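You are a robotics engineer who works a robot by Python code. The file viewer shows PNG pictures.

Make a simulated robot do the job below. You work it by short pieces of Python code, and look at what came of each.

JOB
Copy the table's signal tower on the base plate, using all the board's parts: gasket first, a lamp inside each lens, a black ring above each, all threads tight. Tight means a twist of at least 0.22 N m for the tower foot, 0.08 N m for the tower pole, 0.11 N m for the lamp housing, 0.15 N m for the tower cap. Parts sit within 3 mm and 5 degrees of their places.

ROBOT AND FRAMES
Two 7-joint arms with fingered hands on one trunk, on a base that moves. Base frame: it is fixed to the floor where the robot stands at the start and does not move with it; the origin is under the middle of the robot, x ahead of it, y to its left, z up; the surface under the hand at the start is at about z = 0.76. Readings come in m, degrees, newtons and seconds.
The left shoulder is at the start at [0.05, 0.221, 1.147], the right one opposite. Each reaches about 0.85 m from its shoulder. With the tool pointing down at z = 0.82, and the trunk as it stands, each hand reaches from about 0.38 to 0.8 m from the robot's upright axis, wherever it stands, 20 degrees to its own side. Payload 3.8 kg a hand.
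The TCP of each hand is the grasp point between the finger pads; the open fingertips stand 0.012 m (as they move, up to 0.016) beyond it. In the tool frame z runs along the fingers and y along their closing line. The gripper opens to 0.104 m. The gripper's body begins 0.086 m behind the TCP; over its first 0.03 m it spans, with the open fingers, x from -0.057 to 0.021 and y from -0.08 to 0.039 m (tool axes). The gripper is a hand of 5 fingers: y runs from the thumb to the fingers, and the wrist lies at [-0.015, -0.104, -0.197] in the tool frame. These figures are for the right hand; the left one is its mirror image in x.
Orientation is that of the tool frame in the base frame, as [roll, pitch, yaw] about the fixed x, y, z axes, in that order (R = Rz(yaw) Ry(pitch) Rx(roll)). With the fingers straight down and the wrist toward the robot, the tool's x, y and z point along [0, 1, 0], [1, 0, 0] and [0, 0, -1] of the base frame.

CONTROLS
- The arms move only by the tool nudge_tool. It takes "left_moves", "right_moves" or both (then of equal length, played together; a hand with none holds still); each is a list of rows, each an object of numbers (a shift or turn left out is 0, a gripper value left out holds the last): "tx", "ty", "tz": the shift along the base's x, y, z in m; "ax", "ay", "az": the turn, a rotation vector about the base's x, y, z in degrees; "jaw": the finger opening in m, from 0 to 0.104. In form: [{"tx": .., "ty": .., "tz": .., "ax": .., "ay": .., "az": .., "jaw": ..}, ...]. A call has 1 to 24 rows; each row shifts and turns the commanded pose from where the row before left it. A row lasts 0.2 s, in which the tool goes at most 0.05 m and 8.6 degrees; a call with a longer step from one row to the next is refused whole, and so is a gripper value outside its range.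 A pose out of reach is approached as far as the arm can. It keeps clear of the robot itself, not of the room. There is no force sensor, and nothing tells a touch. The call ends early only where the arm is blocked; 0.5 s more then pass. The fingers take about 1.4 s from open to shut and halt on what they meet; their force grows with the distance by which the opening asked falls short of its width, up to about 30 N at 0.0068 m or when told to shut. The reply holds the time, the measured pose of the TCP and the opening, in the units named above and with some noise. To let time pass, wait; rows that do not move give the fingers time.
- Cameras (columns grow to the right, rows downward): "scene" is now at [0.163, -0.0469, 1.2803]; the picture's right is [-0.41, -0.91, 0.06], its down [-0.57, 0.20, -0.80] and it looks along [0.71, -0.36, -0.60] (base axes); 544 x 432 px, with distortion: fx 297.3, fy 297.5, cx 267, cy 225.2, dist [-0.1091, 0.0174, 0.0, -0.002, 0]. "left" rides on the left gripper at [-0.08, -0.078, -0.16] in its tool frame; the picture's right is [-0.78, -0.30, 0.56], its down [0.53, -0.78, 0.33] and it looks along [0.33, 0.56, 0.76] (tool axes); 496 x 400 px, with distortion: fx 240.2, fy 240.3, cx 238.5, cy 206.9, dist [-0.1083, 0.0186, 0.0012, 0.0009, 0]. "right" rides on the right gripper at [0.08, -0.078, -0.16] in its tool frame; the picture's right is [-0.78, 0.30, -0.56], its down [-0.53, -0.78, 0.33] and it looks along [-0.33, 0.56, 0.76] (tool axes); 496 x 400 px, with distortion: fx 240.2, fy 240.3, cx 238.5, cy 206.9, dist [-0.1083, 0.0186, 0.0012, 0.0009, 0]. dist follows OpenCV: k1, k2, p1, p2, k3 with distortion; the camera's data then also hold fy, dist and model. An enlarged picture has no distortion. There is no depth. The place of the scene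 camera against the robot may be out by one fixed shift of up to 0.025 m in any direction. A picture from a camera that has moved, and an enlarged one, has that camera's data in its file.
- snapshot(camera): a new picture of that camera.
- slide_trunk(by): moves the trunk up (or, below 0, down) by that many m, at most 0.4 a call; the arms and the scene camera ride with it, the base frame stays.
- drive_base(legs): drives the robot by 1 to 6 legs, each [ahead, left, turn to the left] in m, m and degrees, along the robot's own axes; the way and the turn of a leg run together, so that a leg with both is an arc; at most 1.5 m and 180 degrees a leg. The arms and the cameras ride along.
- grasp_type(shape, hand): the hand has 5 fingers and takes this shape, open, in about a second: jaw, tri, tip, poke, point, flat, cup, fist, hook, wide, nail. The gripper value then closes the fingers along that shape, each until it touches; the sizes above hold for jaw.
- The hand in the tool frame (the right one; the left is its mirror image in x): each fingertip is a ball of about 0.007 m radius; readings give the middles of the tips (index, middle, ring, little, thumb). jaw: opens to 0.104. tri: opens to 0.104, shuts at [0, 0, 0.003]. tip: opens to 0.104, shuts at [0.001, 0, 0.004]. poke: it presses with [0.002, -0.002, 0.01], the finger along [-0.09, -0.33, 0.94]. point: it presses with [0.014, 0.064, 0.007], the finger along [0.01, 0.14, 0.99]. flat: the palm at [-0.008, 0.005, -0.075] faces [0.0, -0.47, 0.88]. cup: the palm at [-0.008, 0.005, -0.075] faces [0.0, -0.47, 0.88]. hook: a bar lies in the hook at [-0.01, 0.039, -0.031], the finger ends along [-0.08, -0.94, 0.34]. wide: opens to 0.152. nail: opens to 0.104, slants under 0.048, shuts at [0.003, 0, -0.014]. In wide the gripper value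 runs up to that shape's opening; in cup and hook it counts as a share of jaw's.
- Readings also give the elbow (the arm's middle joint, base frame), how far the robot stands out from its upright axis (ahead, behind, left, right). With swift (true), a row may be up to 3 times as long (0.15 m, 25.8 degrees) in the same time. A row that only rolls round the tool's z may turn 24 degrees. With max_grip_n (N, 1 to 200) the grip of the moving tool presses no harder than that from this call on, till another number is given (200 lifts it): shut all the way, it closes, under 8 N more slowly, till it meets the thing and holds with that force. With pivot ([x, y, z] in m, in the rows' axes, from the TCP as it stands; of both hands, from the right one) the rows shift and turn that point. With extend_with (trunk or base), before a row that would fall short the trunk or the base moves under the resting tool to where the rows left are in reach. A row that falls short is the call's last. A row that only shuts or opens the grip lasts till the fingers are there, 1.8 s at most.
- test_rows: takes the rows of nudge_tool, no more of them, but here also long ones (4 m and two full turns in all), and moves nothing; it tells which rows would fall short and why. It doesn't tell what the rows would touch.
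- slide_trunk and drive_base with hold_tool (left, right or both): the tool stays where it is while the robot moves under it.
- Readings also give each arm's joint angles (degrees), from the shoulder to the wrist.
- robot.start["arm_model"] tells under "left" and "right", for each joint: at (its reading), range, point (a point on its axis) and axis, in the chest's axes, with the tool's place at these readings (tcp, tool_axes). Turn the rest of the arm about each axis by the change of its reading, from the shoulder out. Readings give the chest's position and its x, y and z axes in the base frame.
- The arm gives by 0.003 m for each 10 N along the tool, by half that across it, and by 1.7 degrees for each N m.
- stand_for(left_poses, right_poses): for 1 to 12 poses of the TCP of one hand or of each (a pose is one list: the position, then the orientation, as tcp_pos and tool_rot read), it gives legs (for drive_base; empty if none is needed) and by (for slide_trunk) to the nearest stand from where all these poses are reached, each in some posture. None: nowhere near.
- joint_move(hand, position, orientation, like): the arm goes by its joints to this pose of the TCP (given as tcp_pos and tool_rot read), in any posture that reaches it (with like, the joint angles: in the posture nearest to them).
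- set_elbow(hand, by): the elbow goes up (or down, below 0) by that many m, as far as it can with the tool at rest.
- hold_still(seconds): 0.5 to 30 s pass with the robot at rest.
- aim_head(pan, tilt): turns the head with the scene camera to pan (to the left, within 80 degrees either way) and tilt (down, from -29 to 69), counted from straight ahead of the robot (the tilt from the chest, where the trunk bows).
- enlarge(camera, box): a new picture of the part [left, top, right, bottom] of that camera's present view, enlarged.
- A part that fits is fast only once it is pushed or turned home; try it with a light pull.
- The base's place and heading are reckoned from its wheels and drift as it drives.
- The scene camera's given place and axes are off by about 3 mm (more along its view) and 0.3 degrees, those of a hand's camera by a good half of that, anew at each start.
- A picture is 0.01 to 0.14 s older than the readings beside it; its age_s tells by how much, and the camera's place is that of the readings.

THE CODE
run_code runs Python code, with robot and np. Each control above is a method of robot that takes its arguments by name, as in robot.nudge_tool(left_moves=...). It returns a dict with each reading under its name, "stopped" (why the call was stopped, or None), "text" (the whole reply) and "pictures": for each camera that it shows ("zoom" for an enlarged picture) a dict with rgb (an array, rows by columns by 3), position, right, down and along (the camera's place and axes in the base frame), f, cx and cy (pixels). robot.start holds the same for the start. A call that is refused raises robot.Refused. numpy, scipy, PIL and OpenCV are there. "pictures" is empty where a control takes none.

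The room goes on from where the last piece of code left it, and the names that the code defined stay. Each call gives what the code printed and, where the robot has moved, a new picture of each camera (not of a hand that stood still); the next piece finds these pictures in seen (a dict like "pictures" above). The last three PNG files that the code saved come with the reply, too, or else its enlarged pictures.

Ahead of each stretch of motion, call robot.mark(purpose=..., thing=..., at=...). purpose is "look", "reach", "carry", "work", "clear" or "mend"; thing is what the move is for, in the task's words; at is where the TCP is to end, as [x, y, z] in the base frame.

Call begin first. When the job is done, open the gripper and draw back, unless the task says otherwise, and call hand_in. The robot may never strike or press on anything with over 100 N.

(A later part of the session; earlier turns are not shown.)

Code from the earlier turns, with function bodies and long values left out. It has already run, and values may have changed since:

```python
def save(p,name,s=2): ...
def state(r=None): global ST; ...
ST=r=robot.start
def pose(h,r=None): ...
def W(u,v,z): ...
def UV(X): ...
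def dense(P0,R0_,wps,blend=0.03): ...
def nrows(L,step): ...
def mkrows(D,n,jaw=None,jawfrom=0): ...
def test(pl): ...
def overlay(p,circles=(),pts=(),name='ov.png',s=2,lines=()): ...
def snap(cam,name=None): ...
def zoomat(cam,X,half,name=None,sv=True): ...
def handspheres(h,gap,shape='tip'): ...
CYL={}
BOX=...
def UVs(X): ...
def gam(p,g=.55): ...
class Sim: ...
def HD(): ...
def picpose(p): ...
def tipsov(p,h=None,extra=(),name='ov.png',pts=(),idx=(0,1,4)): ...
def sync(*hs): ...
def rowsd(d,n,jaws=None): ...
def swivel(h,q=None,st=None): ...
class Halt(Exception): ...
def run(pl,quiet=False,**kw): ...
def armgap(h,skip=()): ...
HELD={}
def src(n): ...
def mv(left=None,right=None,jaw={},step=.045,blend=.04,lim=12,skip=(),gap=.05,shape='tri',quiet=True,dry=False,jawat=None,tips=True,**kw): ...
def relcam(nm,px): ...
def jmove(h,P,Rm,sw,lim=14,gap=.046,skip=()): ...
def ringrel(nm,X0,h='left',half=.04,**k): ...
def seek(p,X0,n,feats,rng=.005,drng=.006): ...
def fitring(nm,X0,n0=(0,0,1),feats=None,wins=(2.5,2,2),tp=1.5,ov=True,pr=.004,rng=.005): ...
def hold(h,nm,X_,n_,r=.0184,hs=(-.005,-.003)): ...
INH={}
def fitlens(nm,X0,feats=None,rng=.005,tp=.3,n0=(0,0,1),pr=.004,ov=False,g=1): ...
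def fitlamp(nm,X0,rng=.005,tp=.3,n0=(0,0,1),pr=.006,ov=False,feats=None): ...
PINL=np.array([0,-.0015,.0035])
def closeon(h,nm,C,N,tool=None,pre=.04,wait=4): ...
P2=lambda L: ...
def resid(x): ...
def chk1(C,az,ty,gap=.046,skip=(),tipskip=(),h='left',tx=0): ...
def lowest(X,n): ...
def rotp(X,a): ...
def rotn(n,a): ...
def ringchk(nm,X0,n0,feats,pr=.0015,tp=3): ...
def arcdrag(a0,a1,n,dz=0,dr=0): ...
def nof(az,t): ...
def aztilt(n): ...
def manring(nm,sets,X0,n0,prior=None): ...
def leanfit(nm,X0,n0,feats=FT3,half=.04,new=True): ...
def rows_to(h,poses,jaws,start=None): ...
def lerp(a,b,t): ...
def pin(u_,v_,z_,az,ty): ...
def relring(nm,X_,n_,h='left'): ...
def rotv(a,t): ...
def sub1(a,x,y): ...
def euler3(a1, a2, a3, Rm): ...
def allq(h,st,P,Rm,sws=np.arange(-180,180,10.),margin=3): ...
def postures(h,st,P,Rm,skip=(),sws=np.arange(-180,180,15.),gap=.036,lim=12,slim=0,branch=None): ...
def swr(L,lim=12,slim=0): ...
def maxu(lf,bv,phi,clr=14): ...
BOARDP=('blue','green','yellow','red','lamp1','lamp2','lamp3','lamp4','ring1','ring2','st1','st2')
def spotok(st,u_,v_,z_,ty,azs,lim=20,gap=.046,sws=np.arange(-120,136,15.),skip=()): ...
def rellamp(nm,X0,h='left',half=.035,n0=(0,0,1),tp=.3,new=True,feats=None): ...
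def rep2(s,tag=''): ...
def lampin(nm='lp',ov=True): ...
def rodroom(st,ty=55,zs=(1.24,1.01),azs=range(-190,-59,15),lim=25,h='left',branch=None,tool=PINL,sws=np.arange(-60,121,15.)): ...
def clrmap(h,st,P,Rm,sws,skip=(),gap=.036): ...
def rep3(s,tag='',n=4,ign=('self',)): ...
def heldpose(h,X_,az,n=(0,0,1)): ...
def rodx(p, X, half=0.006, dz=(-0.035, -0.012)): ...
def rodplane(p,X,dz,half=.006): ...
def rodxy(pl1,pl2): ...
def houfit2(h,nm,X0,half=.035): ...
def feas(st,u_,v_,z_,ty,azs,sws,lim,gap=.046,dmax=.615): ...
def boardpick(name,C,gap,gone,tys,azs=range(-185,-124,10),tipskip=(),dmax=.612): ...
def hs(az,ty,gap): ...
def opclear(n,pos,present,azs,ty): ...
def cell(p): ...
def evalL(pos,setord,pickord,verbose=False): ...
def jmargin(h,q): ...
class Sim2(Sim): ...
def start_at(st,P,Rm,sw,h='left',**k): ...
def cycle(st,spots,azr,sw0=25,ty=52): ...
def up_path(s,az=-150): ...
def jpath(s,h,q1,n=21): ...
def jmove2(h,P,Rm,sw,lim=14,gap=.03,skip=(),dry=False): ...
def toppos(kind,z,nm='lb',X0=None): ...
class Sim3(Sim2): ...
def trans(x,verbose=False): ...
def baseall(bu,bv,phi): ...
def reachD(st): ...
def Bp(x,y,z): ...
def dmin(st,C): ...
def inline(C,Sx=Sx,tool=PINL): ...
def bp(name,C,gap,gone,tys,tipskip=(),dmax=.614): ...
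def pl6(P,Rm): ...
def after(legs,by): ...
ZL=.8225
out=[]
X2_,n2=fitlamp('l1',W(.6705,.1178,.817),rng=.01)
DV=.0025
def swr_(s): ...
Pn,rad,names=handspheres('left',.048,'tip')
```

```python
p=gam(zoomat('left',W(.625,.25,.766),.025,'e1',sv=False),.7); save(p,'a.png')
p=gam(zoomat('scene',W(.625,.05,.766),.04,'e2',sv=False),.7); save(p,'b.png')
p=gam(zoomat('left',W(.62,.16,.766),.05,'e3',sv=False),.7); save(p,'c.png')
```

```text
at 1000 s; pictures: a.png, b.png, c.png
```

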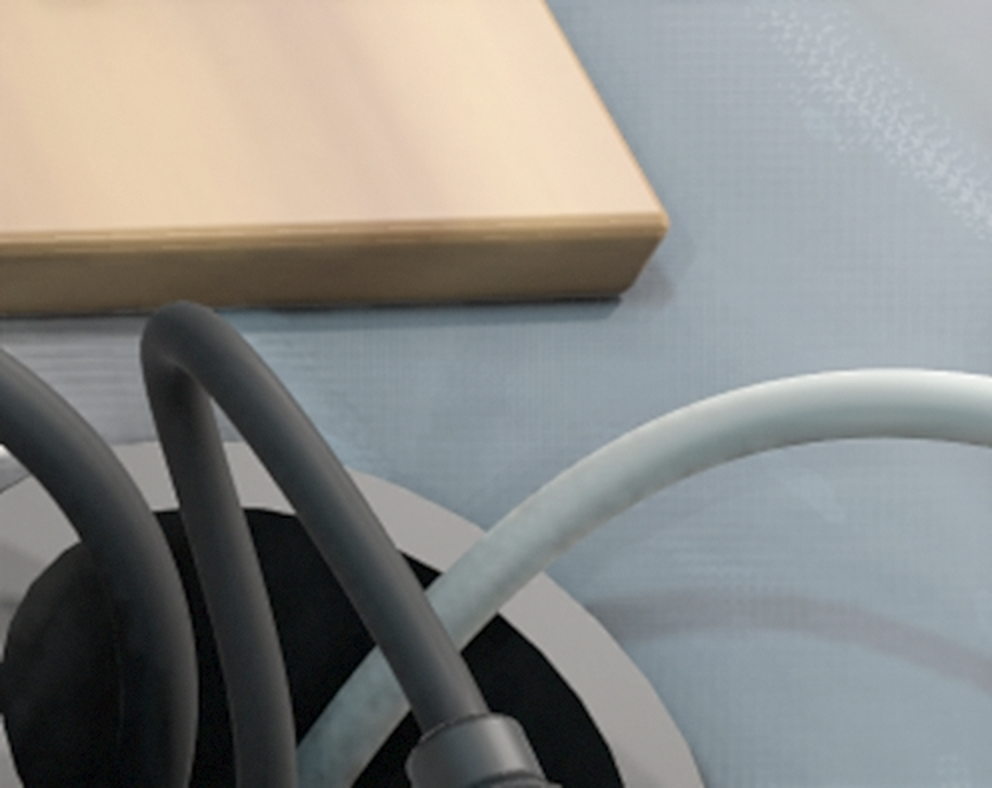

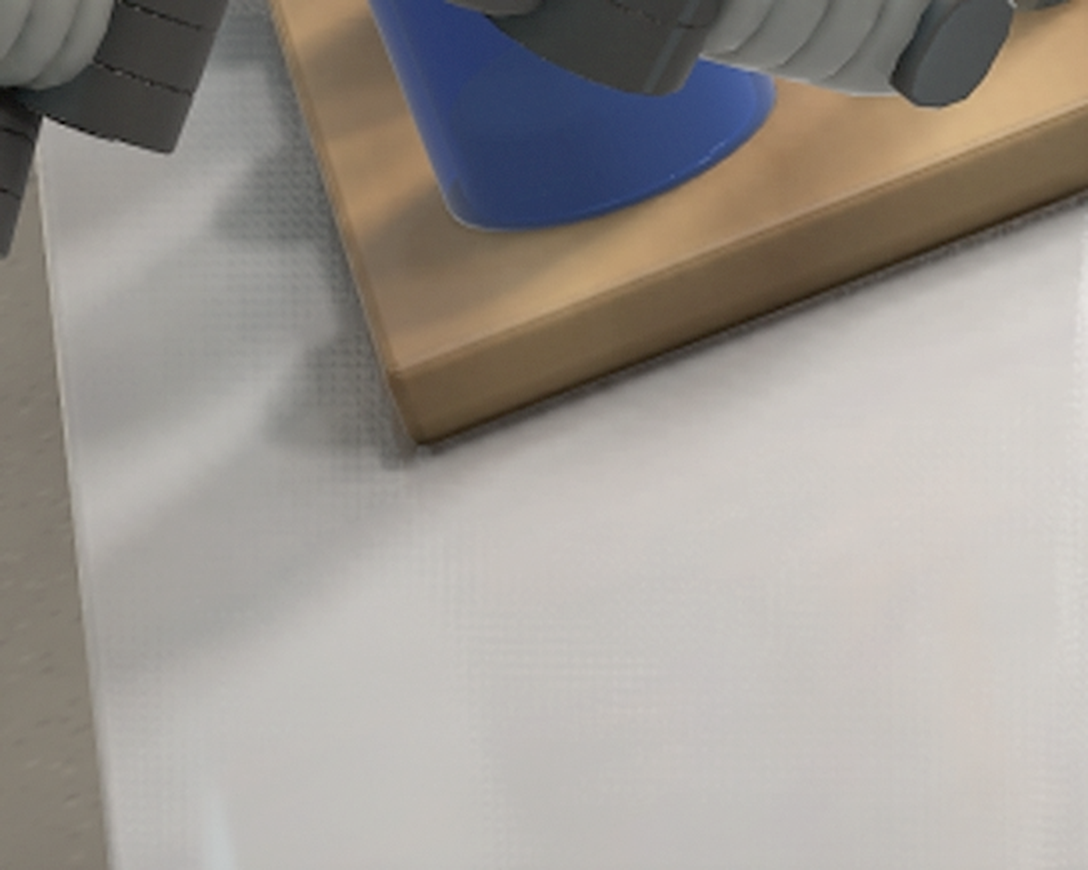

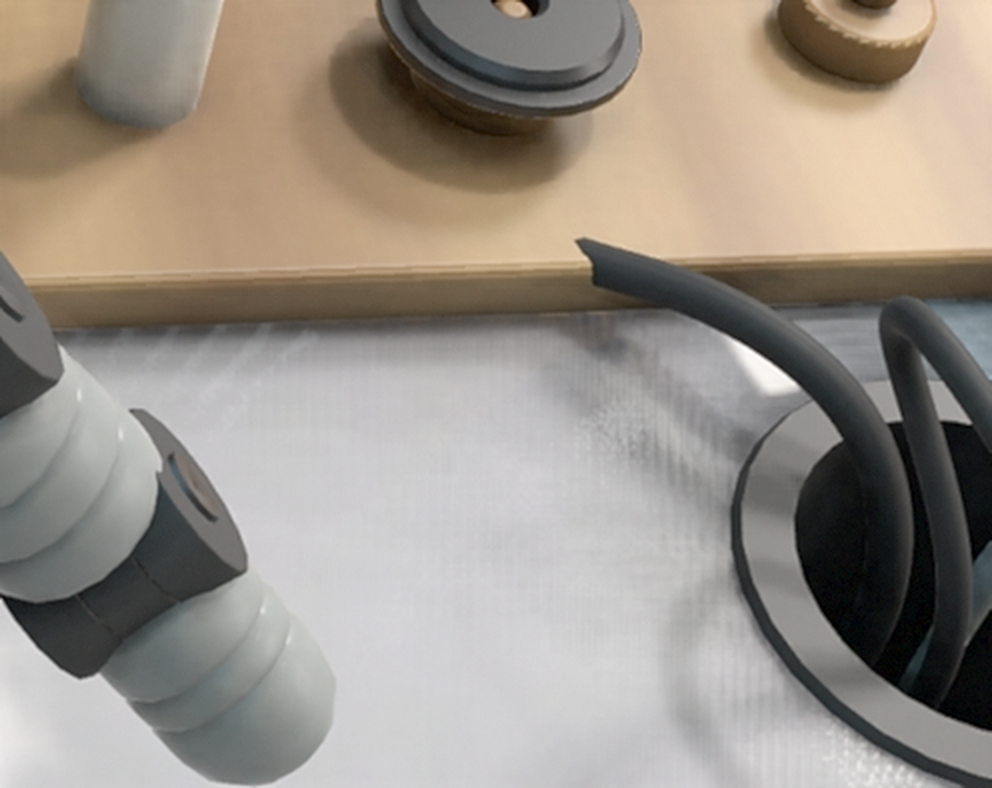

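```python
robot.mark(purpose='reach',thing='blue lens',at=W(.67,.0698,.812).round(3).tolist())
mv(left=[pin(.60,.07,.862,-155,52),pin(.6695,.0695,.84,-170,55)],gap=.05,shape='tip',jaw={'left':.05},lim=10)
def rellens(nm,X0,h='left',half=.04,n0=(0,0,1),tp=.3,new=True,feats=None,rng=.005,pr=.004,H=.049):
    if new: zoomat(h,X0,half,nm,sv=False)
    X_,n_=fitlens(nm,X0,feats=feats,n0=n0,tp=tp,rng=rng,pr=pr); P_,R_=picpose(nm); Tn=R_.T@(X_-P_); Nn=R_.T@n_; T=np.array(ST[h+'_fingertips'])[[0,4]]
    ex=np.cross([0,1,0],Nn); ex/=np.linalg.norm(ex); print('top in tool',(Tn*1000).round(1),'axis',Nn.round(3),'| nominal pinch: up %.1f side %.1f along %.1f'%((PINL-Tn)@Nn*1000,(PINL-Tn)@ex*1000,(PINL-Tn)[1]*1000),'| tips up',((T-Tn)@Nn*1000).round(1),'side',((T-Tn)@ex*1000).round(1),'gap',ST[h+'_finger_gap'],'t',ST['time'])
    tipsov(nm,extra=[(X_,.0182,n_),(X_,.0162,n_),(X_-n_*H,.0182,n_)],idx=(0,4)); return X_,n_
Xb,nb=rellens('l2',W(.6695,.0695,ZL))
```

```text
rows 8 clear [(12.5, 'blue', 'l', 'tip'), (24.2, 'green', 'l', 'tip'), (27.5, 'lamp1', 'l', 'tip')] err 0.0000 
   left [0.6659 0.0673 0.841 ] q [78.5, 31.3, -0.9, 86.0, -7.9, -81.5, 96.6] swivel (21.3, 0.189) [(46.7, 'table', 'fore'), (117.9, 'postA', 'fore')]
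axisfit [0.6707 0.071  0.8212] tilt(u,v) deg [0.4 0.3] n 103 mad px 0.27
top in tool [13.1 -0.8 14.3] axis [-0.824  0.004 -0.566] | nominal pinch: up 16.9 side -1.4 along -0.7 | tips up [17.2 16.9] side [-0.3 -1.1] gap 0.0494 t 1002.3
at 1002 s; pictures: scene, left, ov.png
```

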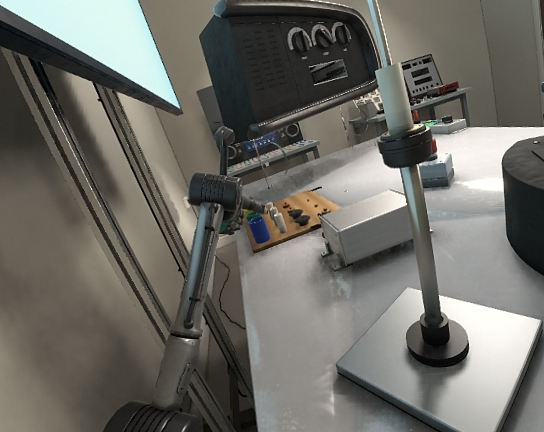

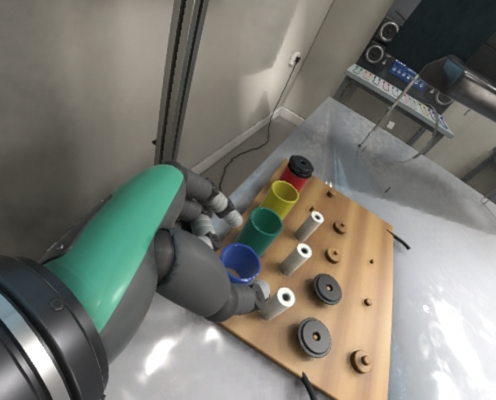

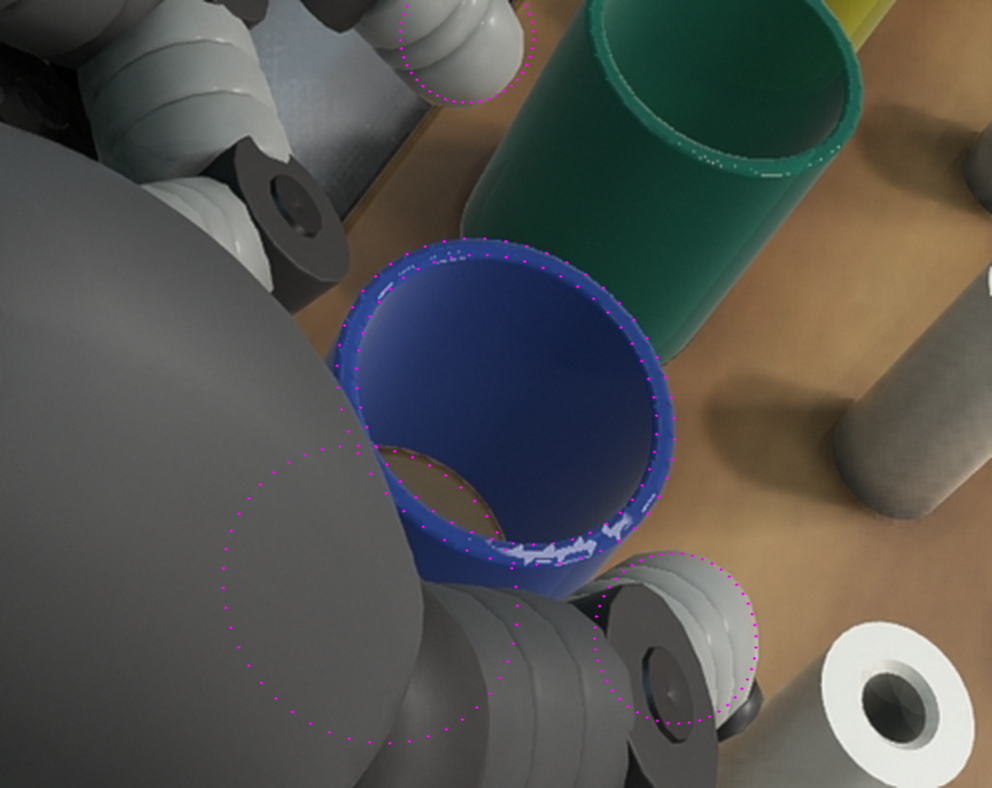

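```python
def grab(nm,C,N,pre,wait=3,h='left',n=None,tool=None):
    P_,R_=picpose(nm); d=C-(P_+R_@(PINL if tool is None else tool)); n=n or max(1,int(np.ceil(np.linalg.norm(d)/.015))); print('shift',(d*1000).round(1))
    rows=rowsd(d,n); rows[-1]['jaw']=float(pre); rows+=[dict(jaw=0.)]+[dict()]*wait
    r=robot.nudge_tool(**{h+'_moves':rows},max_grip_n=N); state(r); print(r['time'],'gap',r[h+'_finger_gap'],np.array(r[h+'_fingertips'])[[0,4,1]].tolist(),r['stopped']); return r
def fwd(nm):
    P_,R_=picpose(nm); f=R_[:,2].copy(); f[2]=0; return f/np.linalg.norm(f)
grab('l2',Xb+[0,0,-.011]-.0005*fwd('l2'),3,.046)
Xb2,nb2=rellens('l3',Xb,tp=2)
```

```text
shift [  0.9  -0.6 -27.9]
1004.8 gap 0.0354 [[-0.0004, 0.0226, 0.0035], [-0.0006, -0.0243, 0.0028], [0.0078, -0.0041, -0.0526]] None
axisfit [0.6715 0.0694 0.8215] tilt(u,v) deg [ 0.5 -0.9] n 107 mad px 0.26
top in tool [-7.9 -1.6 -2.3] axis [-0.818  0.02  -0.575] | nominal pinch: up -9.8 side 0.2 along 0.1 | tips up [-9.  -9.4] side [ 0.4 -0. ] gap 0.0354 t 1004.8
at 1005 s; pictures: scene, left, ov.png
```

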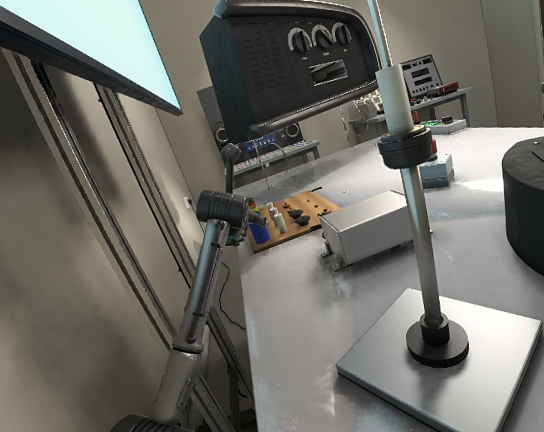

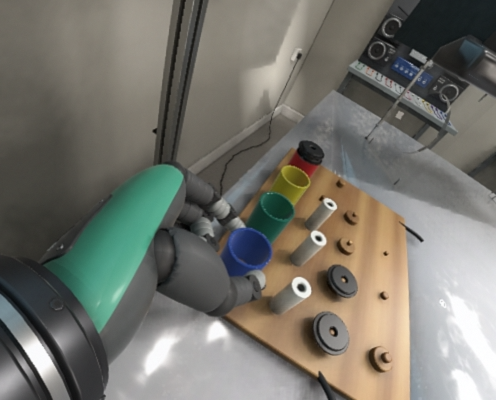

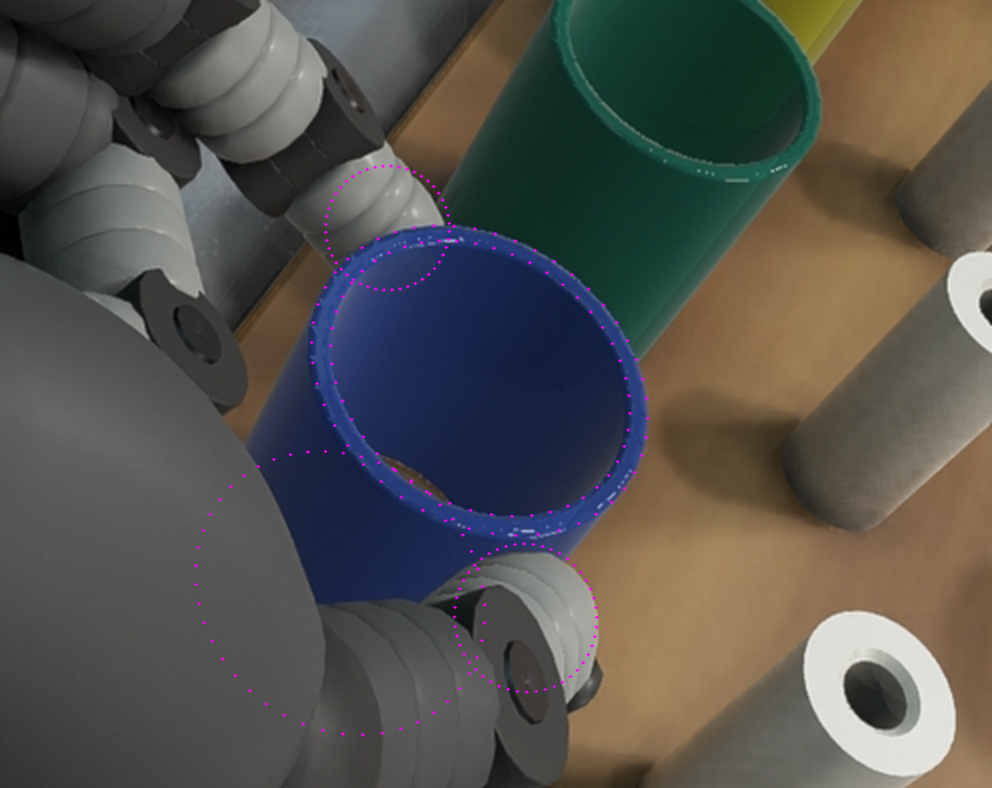

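```python
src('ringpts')
def holdlens(nm,X_,n_=(0,0,1),hs=(0,-.016,-.032,-.047),r=.0182): return hold('left',nm,X_,np.array(n_,float),r=r,hs=hs)
holdlens('l3',Xb2); print(INH['left'])
def hp(u_,v_,z_,az): return heldpose('left',W(u_,v_,z_),az)
del CYL['blue']
P0,R0=pose('left')
for azB in (-90,-100,-110):
    s=Sim(held=HELD,gap=.036,shape='tip',skip=('boss1','board')); s.arms('lift',left=[(P0+[0,0,.022],R0)]); rep3(s,'lift'); s.skip=()
    s.arms('go',left=[hp(.60,.06,.85,-160),hp(.44,.085,.84,(azB-150)/2),hp(.34,.125,.822,azB)]); rep3(s,'go'); print(s.q['left'].round(0),jmargin('left',s.q['left']).round(0))
```

```text
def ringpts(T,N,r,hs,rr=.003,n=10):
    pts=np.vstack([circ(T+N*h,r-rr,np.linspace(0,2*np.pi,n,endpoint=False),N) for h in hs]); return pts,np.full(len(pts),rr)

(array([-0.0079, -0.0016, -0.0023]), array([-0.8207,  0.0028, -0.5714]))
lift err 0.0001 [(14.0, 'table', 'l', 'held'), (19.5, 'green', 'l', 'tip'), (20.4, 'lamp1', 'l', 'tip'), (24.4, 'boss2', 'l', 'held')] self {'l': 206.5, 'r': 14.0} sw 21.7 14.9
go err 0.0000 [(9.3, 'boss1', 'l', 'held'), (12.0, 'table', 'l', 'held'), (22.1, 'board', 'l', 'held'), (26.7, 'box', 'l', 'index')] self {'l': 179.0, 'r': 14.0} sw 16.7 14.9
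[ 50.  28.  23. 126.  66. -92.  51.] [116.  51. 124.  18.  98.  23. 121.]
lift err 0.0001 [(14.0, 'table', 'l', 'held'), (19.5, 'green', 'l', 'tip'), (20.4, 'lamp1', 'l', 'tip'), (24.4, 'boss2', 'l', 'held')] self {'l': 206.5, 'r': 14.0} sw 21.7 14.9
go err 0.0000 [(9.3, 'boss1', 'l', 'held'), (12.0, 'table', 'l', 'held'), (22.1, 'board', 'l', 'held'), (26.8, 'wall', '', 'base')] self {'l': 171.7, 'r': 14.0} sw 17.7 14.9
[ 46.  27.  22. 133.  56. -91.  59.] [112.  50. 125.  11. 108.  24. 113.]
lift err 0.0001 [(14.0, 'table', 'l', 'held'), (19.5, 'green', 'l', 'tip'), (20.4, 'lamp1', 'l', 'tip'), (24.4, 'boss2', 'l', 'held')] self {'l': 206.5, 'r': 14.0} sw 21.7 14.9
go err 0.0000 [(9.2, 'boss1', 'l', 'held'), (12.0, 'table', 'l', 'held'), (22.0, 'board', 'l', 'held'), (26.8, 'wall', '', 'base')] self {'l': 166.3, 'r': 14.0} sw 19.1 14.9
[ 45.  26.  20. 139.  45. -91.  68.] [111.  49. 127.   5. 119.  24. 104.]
at 1005 s; pictures: none, as the robot has not moved
```

```python
def liftgo(up,wps,gap,skipl=(),skip=(),nl=3,lim=8,step=.04,dry=False,blend=.04,h='left',jaw=None):
    P0,R0=pose(h); s=Sim(held=HELD,gap=gap,shape='tip',skip=tuple(skipl)+tuple(skip)); top=(P0+np.array(up if np.ndim(up) else [0,0,up]),R0); s.arms('lift',**{h:[top]}); s.skip=tuple(skip); w0=s.worst; s.worst={}; s.arms('go',blend=blend,**{h:wps})
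    f=lambda w:sorted((v[0],k[0],v[1]) for k,v in w.items() if k[0]!='self' and k[1]==h[0]); L0,L=f(w0),f(s.worst)
    d=dense(*top,wps,blend); rows=rowsd(top[0]-P0,nl)+mkrows(d,nrows(d[2][-1],step),jaw); t=test({h+'_moves':rows})
    print('rows',len(rows),'lift',L0[:2],'go',L[:3],'err %.4f'%s.err,'q',s.q[h].round(0),'jm',jmargin(h,s.q[h]).min().round(0),'sw',swivel(h,s.q[h],s.st)[0],'' if t.startswith('every') else t[:300])
    if dry: return s
    if L[0][0]<lim or not t.startswith('every'): raise Halt('not run')
    r=run({h+'_moves':rows},quiet=True); print('  ',UV(r[h+'_tcp_pos']),'q',r[h+'_joint angles'],'gap',r[h+'_finger_gap'],swivel(h),armgap(h),r['time']); return r
def lensin(nm='lp',tp=4,feats=None):
    P_,R_=picpose(snap('left')); X_,n_=rellens(nm,P_+R_@INH['left'][0],n0=R_@INH['left'][1],tp=tp,feats=feats); P_,R_=picpose(nm); INH['left']=(R_.T@(X_-P_),R_.T@n_); return X_,n_
robot.mark(purpose='carry',thing='blue lens',at=W(.34,.125,.80).round(3).tolist())
liftgo(.024,[hp(.60,.06,.85,-160),hp(.44,.085,.84,-120),hp(.34,.125,.820,-90)],.036,skipl=('boss1','board'))
X_,n_=lensin()
```

```text
rows 17 lift [(14.0, 'table', 'held'), (19.6, 'green', 'tip')] go [(10.0, 'table', 'held'), (10.8, 'boss1', 'held'), (23.6, 'board', 'held')] err 0.0002 q [ 49.  28.  23. 126.  66. -92.  50.] jm 18.0 sw 16.7 
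   [0.3393 0.1227 0.8133] q [48.1, 27.3, 22.9, 126.6, 65.4, -92.0, 50.5] gap 0.0354 (16.8, 0.262) [(96.5, 'table', 'fore'), (117.4, 'postA', 'wr')] 1008.8
axisfit [0.3385 0.1228 0.8213] tilt(u,v) deg [0.3 1.6] n 91 mad px 0.26
top in tool [-7.9 -1.6 -2.6] axis [-0.832  0.02  -0.555] | nominal pinch: up -10.0 side 0.7 along 0.1 | tips up [-9.1 -9.5] side [0.9 0.5] gap 0.0354 t 1008.8
at 1009 s; pictures: scene, left, ov.png
```

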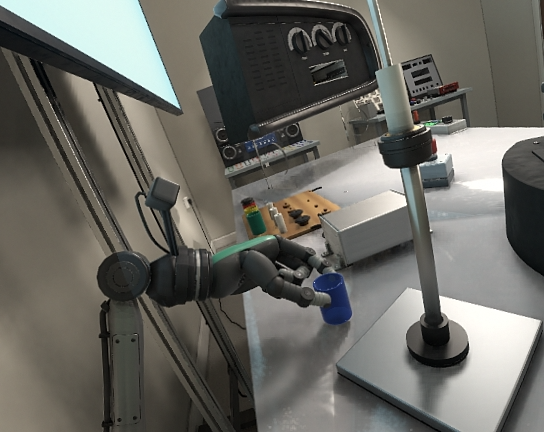

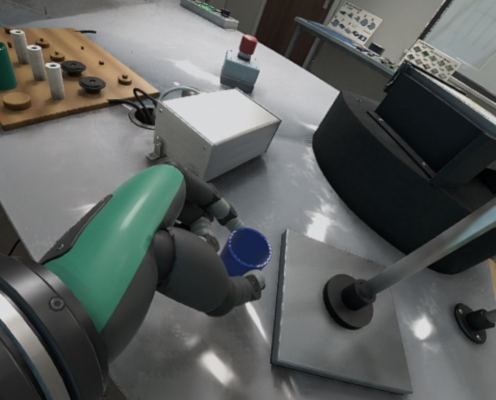

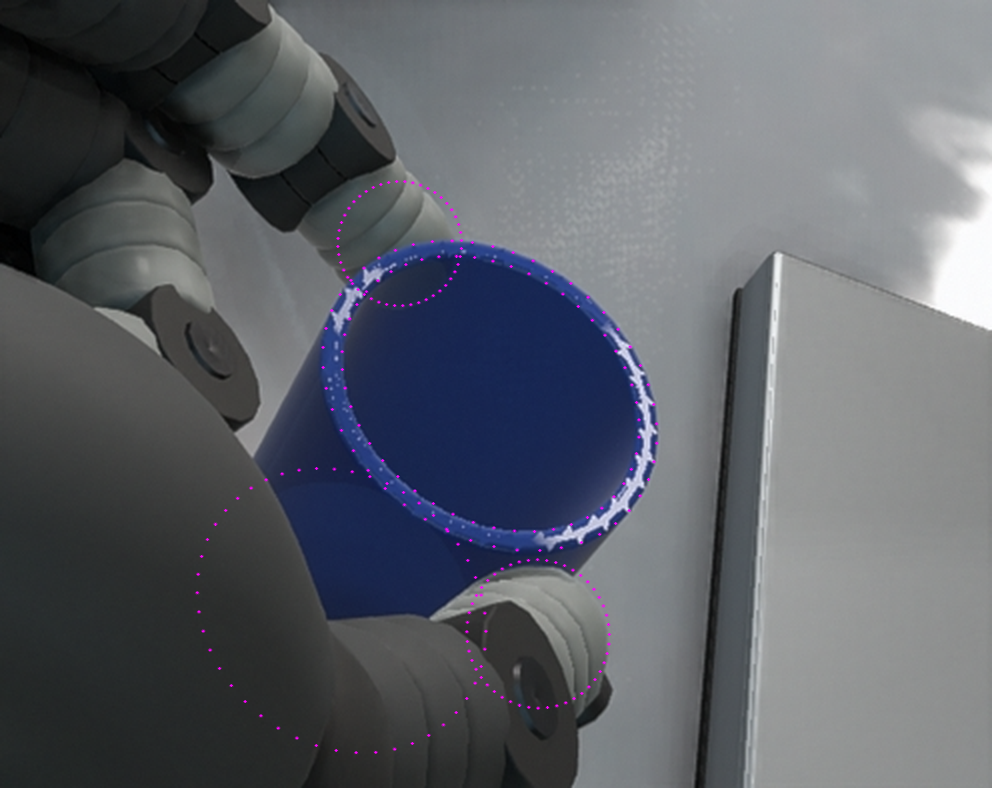

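```python
def setdown(d,openj,n=2,h='left',wait=1):
    rows=rowsd(np.array(d,float),n)+[dict()]*wait+[dict(jaw=float(openj))]
    r=robot.nudge_tool(**{h+'_moves':rows}); state(r); HELD.pop(h,None); print(r['time'],'gap',r[h+'_finger_gap'],UV(r[h+'_tcp_pos']),r['stopped']); return r
d=W(.34,.125,.8083)-X_; print(d)
setdown(d,.048)
Xs,ns=rellens('l4',W(.34,.125,.809),tp=2)
```

```text
[ 0.0001 -0.0027 -0.013 ]
1010.8 gap 0.0475 [0.3425 0.1257 0.7991] None
axisfit [0.3408 0.1265 0.8102] tilt(u,v) deg [-0.1  0.8] n 85 mad px 0.25
top in tool [-10.9  -1.7  -4.6] axis [-0.826  0.006 -0.563] | nominal pinch: up -13.6 side 0.5 along 0.2 | tips up [-12.9 -13.5] side [0.5 0.6] gap 0.0475 t 1010.8
at 1011 s; pictures: scene, left, ov.png
```

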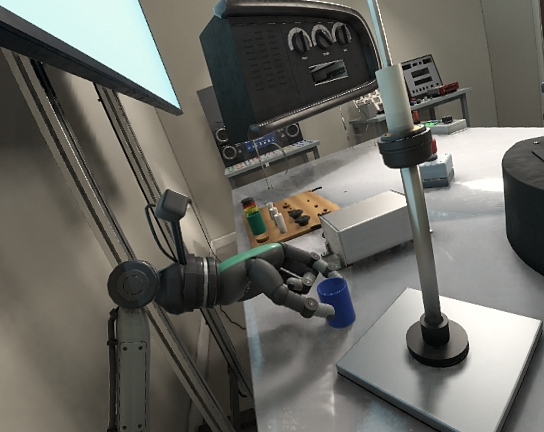

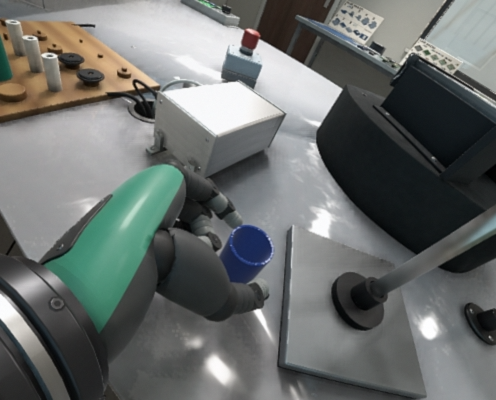

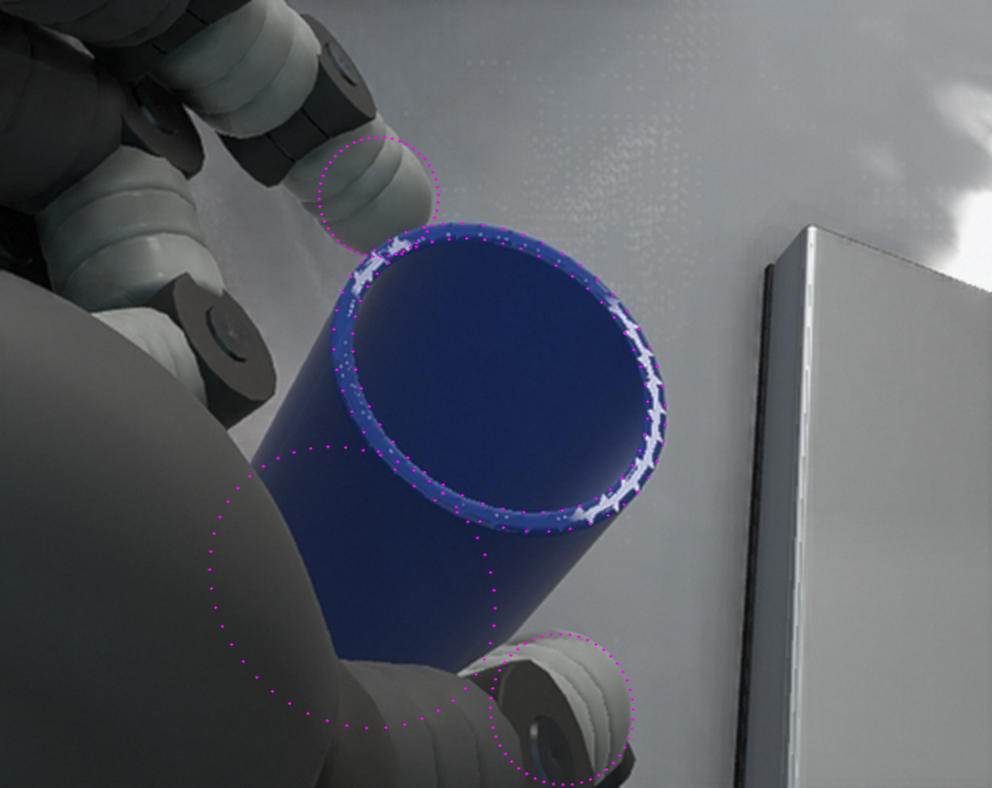

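```python
U=UV(Xs); CYL['blue']=(U[0],U[1],.0185,.76,.811); ZT_LENS=.8101
def leave(up,wps,gap0,gap1,name,nl=2,back=0,frac=.35,lim=8,skip=(),dry=False,step=.045,h='left'):
    P0,R0=pose(h); f=R0[:,2].copy(); f[2]=0; f/=np.linalg.norm(f); top=(P0+np.array([0,0,up])-back*f,R0)
    s=Sim(held={},gap=gap0,shape='tip',skip=tuple(name)+tuple(skip)); s.arms('lift',**{h:[top]}); w0=s.worst; s.worst={}; s.skip=tuple(skip); s.gap=max(gap0,gap1); s.arms('go',blend=.04,**{h:wps})
    g=lambda w:sorted((v[0],k[0],v[1]) for k,v in w.items() if k[0]!='self' and k[1]==h[0]); L0,L=g(w0),g(s.worst)
    d=dense(*top,wps,.04); r2=mkrows(d,nrows(d[2][-1],step),None)
    for r_ in r2[int(frac*len(r2)):]: r_['jaw']=float(gap1)
    rows=rowsd(top[0]-P0,nl)+r2; t=test({h+'_moves':rows})
    print('rows',len(rows),'lift',L0[:2],'go',L[:3],'err %.4f'%s.err,'q',s.q[h].round(0),'jm',jmargin(h,s.q[h]).min().round(0),'sw',swivel(h,s.q[h],s.st)[0],'' if t.startswith('every') else t[:300])
    if dry: return s
    if L[0][0]<lim or not t.startswith('every'): raise Halt('not run')
    r=run({h+'_moves':rows},quiet=True); print('  ',UV(r[h+'_tcp_pos']),'q',r[h+'_joint angles'],'gap',r[h+'_finger_gap'],swivel(h),armgap(h),r['time']); return r
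sync('left')
robot.mark(purpose='reach',thing='lamp',at=W(.6705,.1203,.806).round(3).tolist())
leave(.036,[pin(.45,.09,.858,-120,52),pin(.60,.10,.858,-160,46),pin(.6705,.1203,.835,-175,44)],.048,.028,('blue',),back=.004)
Xl,nl_=rellamp('l5',W(.6705,.1203,.817))
```

```text
rows 15 lift [(21.6, 'box', 'tip'), (26.2, 'table', 'little')] go [(17.4, 'blue', 'tip'), (20.1, 'lamp1', 'tip'), (22.2, 'green', 'tip')] err 0.0002 q [ 96.  31. -18.  69.  -5. -89.  99.] jm 26.0 sw 29.5 
   [0.6667 0.1149 0.839 ] q [94.3, 30.4, -16.8, 69.7, -5.4, -89.1, 98.3] gap 0.0303 (28.8, 0.152) [(29.6, 'table', 'elbow'), (97.9, 'blue', 'fore')] 1014.3
axisfit [0.6707 0.1219 0.8171] tilt(u,v) deg [ 0. -0.] n 111 mad px 0.10
top in tool [11.6 -2.1 20.9] axis [-0.693 -0.001 -0.721] | nominal pinch: up 20.5 side -3.7 along 0.6 | tips up [19.7 21.4] side [-3.8 -4.2] gap 0.0303 t 1014.3
at 1014 s; pictures: scene, left, ov.png
```

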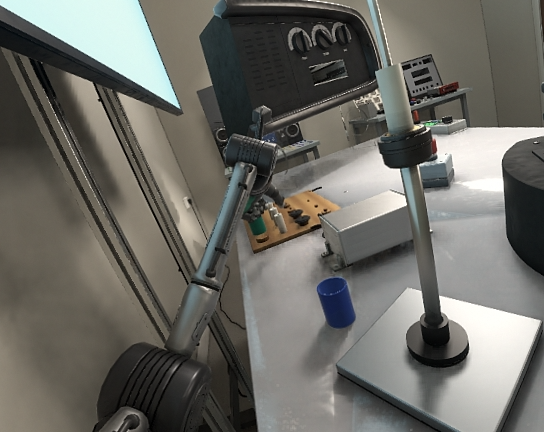

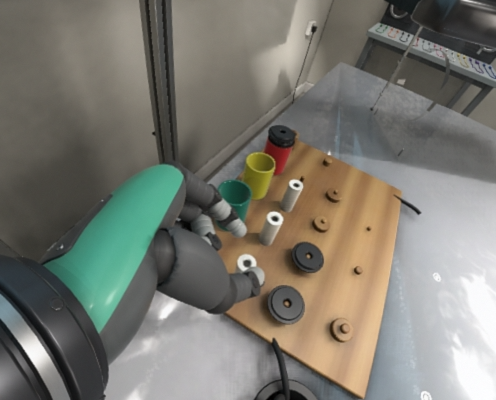

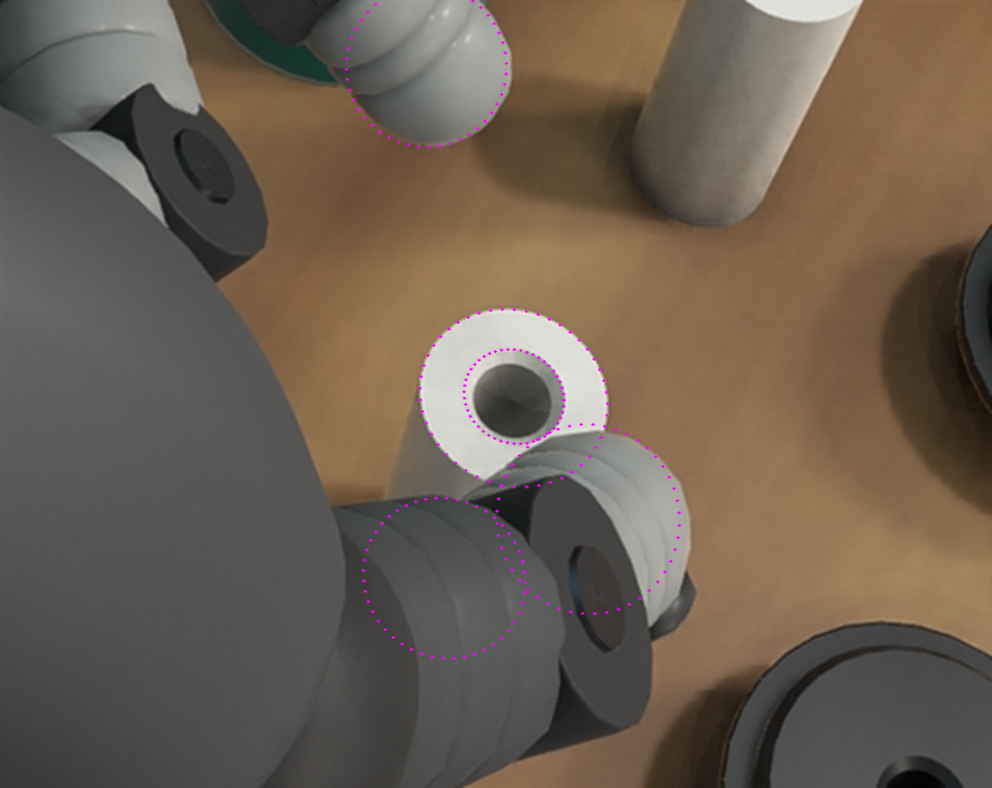

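```python
def godown(nm,C,n=None,h='left',tool=None,jaw=None):
    P_,R_=picpose(nm); d=C-(P_+R_@(PINL if tool is None else tool)); n=n or max(1,int(np.ceil(np.linalg.norm(d)/.016))); print('shift',(d*1000).round(1))
    rows=rowsd(d,n)
    if jaw is not None:
        for r_ in rows: r_['jaw']=float(jaw)
    r=robot.nudge_tool(**{h+'_moves':rows}); state(r); print(r['time'],r['stopped'],armgap(h)); return r
godown('l5',Xl+[0,0,-.011]-.0005*fwd('l5'))
Xl,nl_=rellamp('l6',Xl)
```

```text
shift [  0.4  -3.2 -31.5]
1015.0 None [(29.7, 'table', 'elbow'), (68.6, 'box', 'wr')]
axisfit [0.6703 0.1211 0.8161] tilt(u,v) deg [ 0.  -0.1] n 130 mad px 0.12
top in tool [-7.1 -0.9 -6.6] axis [-0.694 -0.001 -0.72 ] | nominal pinch: up -12.2 side 1.9 along -0.6 | tips up [-13.  -11.4] side [1.8 1.3] gap 0.0303 t 1015.0
at 1015 s; pictures: scene, left, ov.png
```

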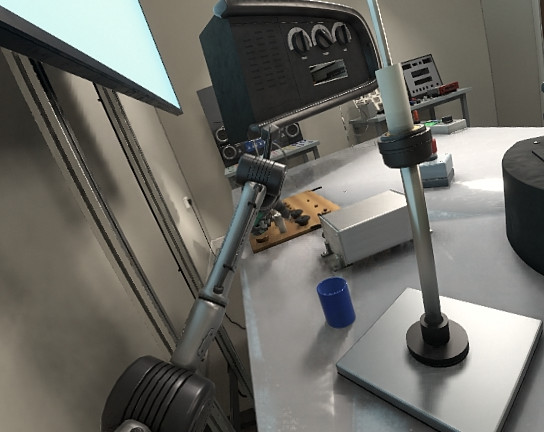

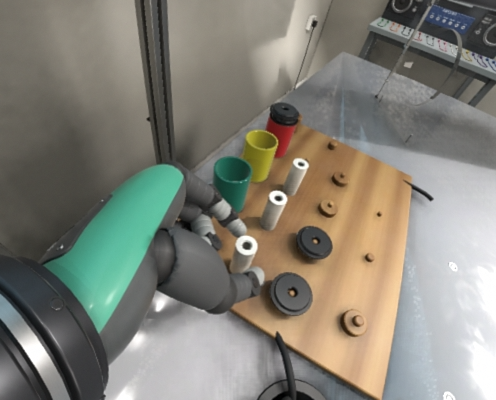

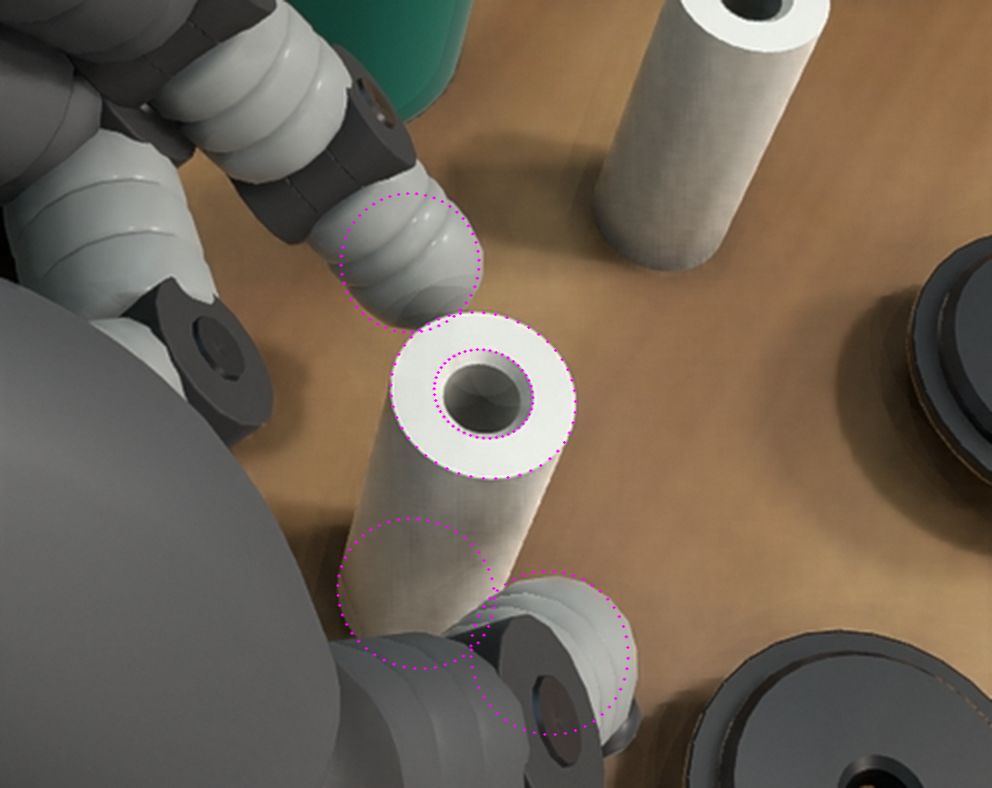

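```python
closeon('left','l6',Xl+[0,0,-.012],3,pre=.024,wait=3)
Xl2,nl2=rellamp('l7',Xl,tp=2)
```

```text
shift [-0.1  2.   0.2]
1017.0 0.015 [[-0.0008, 0.0157, 0.0042], [-0.0004, -0.014, 0.0036], [0.0091, -0.0042, -0.0524]] None
axisfit [0.6724 0.1209 0.8165] tilt(u,v) deg [ 2.8 -0.6] n 128 mad px 0.12
top in tool [-9.6 -0.7 -5.3] axis [-0.715  0.038 -0.699] | nominal pinch: up -13.1 side -0.4 along -0.8 | tips up [-12.4 -13.3] side [ 0.6 -0.1] gap 0.015 t 1017.0
at 1017 s; pictures: scene, left, ov.png
```

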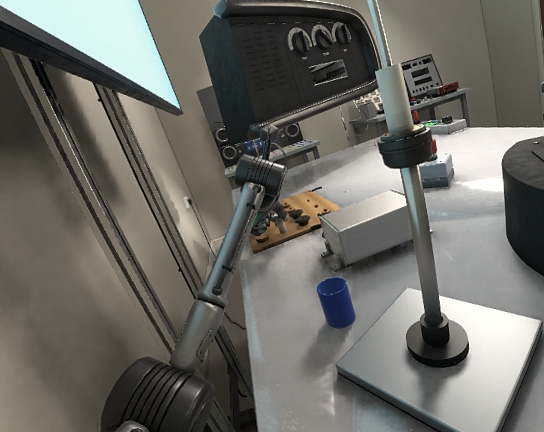

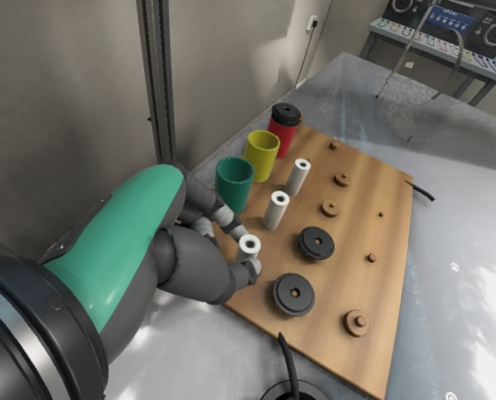

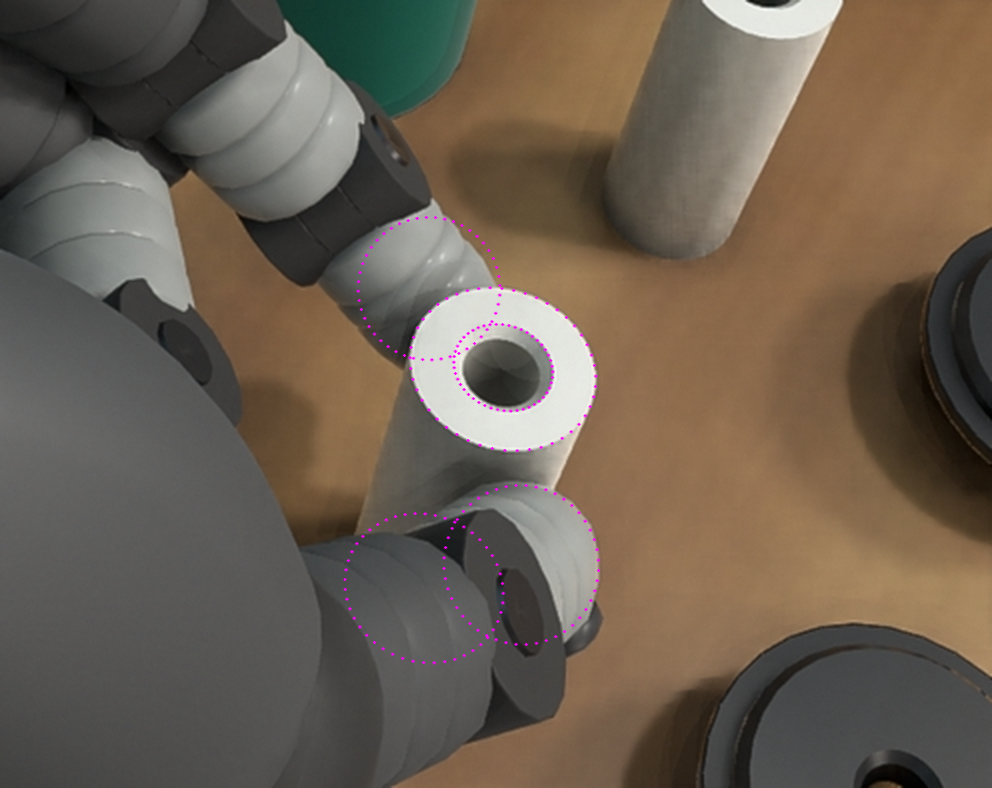

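```python
def holdlamp(nm,X_,n_): return hold('left',nm,X_,np.array(n_,float),r=.0085,hs=(0,-.014,-.028,-.041))
holdlamp('l7',Xl2,nl2); del CYL['lamp1']
robot.mark(purpose='carry',thing='lamp',at=W(.40,.125,.793).round(3).tolist())
liftgo(.024,[hp(.60,.095,.846,-160),hp(.47,.10,.835,-110),hp(.402,.125,.815,-80)],.016,skipl=('lpeg1','board'))
X_,n_=lampin()
```

```text
rows 19 lift [(15.7, 'table', 'held'), (19.6, 'boss1', 'ring')] go [(11.0, 'table', 'held'), (14.0, 'lpeg1', 'held'), (23.4, 'box', 'index')] err 0.0001 q [ 61.  39.  13. 104.  76. -91.  30.] jm 24.0 sw 24.8 
   [0.403  0.1224 0.8054] q [59.2, 40.5, 13.0, 104.7, 77.2, -89.2, 30.8] gap 0.0162 (26.9, 0.226) [(53.2, 'postA', 'wr'), (99.3, 'table', 'shoulder')] 1021.3
axisfit [0.4008 0.1252 0.8158] tilt(u,v) deg [ 0.3 -0.2] n 131 mad px 0.13
top in tool [-9.5 -0.2 -4.8] axis [-0.711  0.04  -0.702] | nominal pinch: up -12.7 side -0.8 along -1.3 | tips up [-11.9 -12.7] side [ 0.3 -0.9] gap 0.0162 t 1021.3
at 1021 s; pictures: scene, left, ov.png
```

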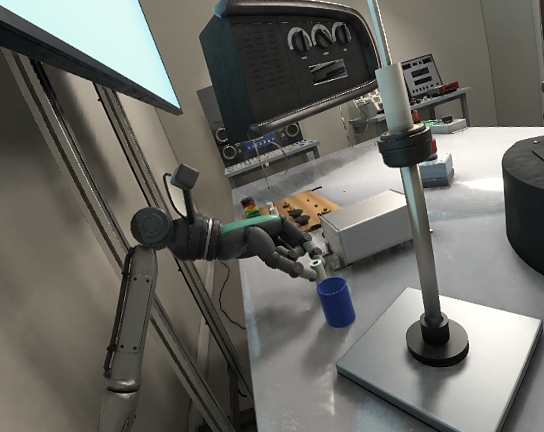

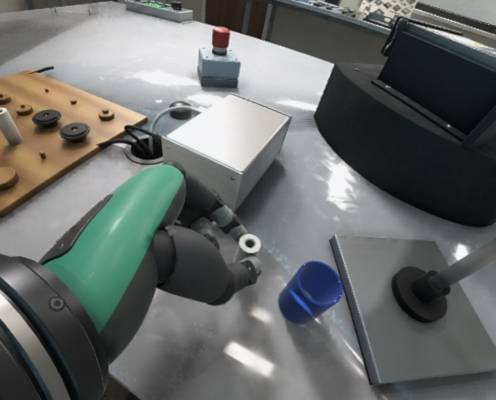

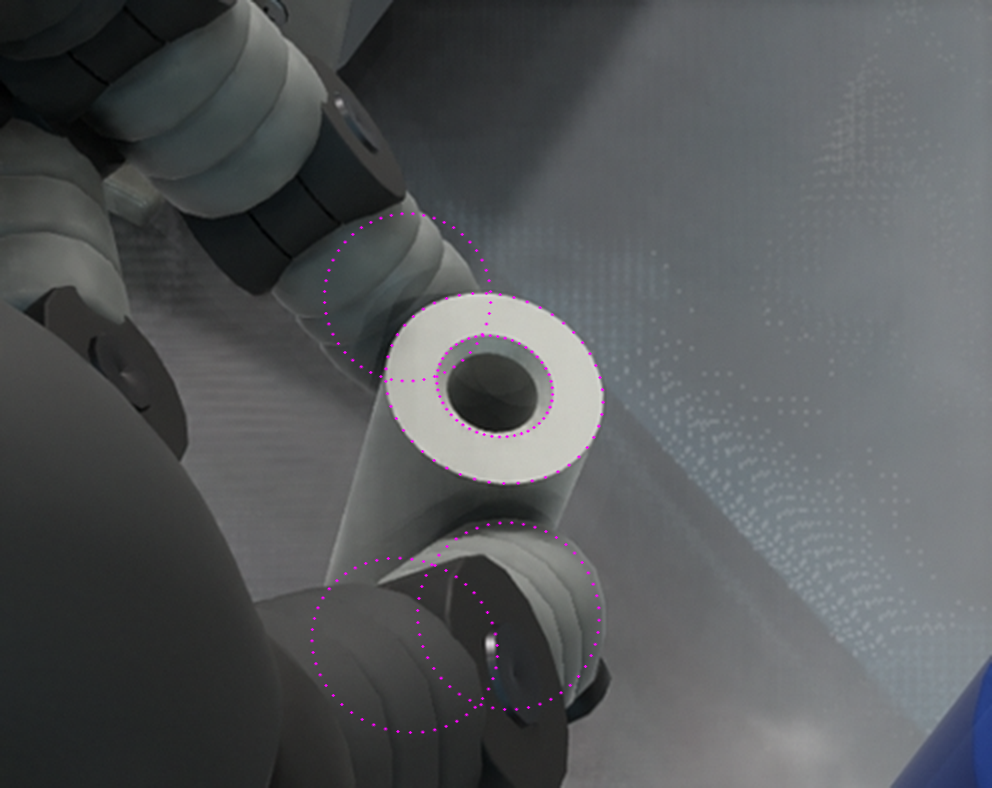

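```python
setdown([0,0,-.0105],.032)
Xs,ns=rellamp('l8',X_+[0,0,-.011],tp=2)
```

```text
1023.4 gap 0.0331 [0.4037 0.1225 0.7955] None
axisfit [0.4016 0.1262 0.8063] tilt(u,v) deg [0.  0.2] n 129 mad px 0.09
top in tool [-9.6  0.1 -4.3] axis [-0.715  0.042 -0.698] | nominal pinch: up -12.4 side -1.1 along -1.6 | tips up [-11.4 -12.9] side [-1.3 -2. ] gap 0.0331 t 1023.4
at 1023 s; pictures: scene, left, ov.png
```

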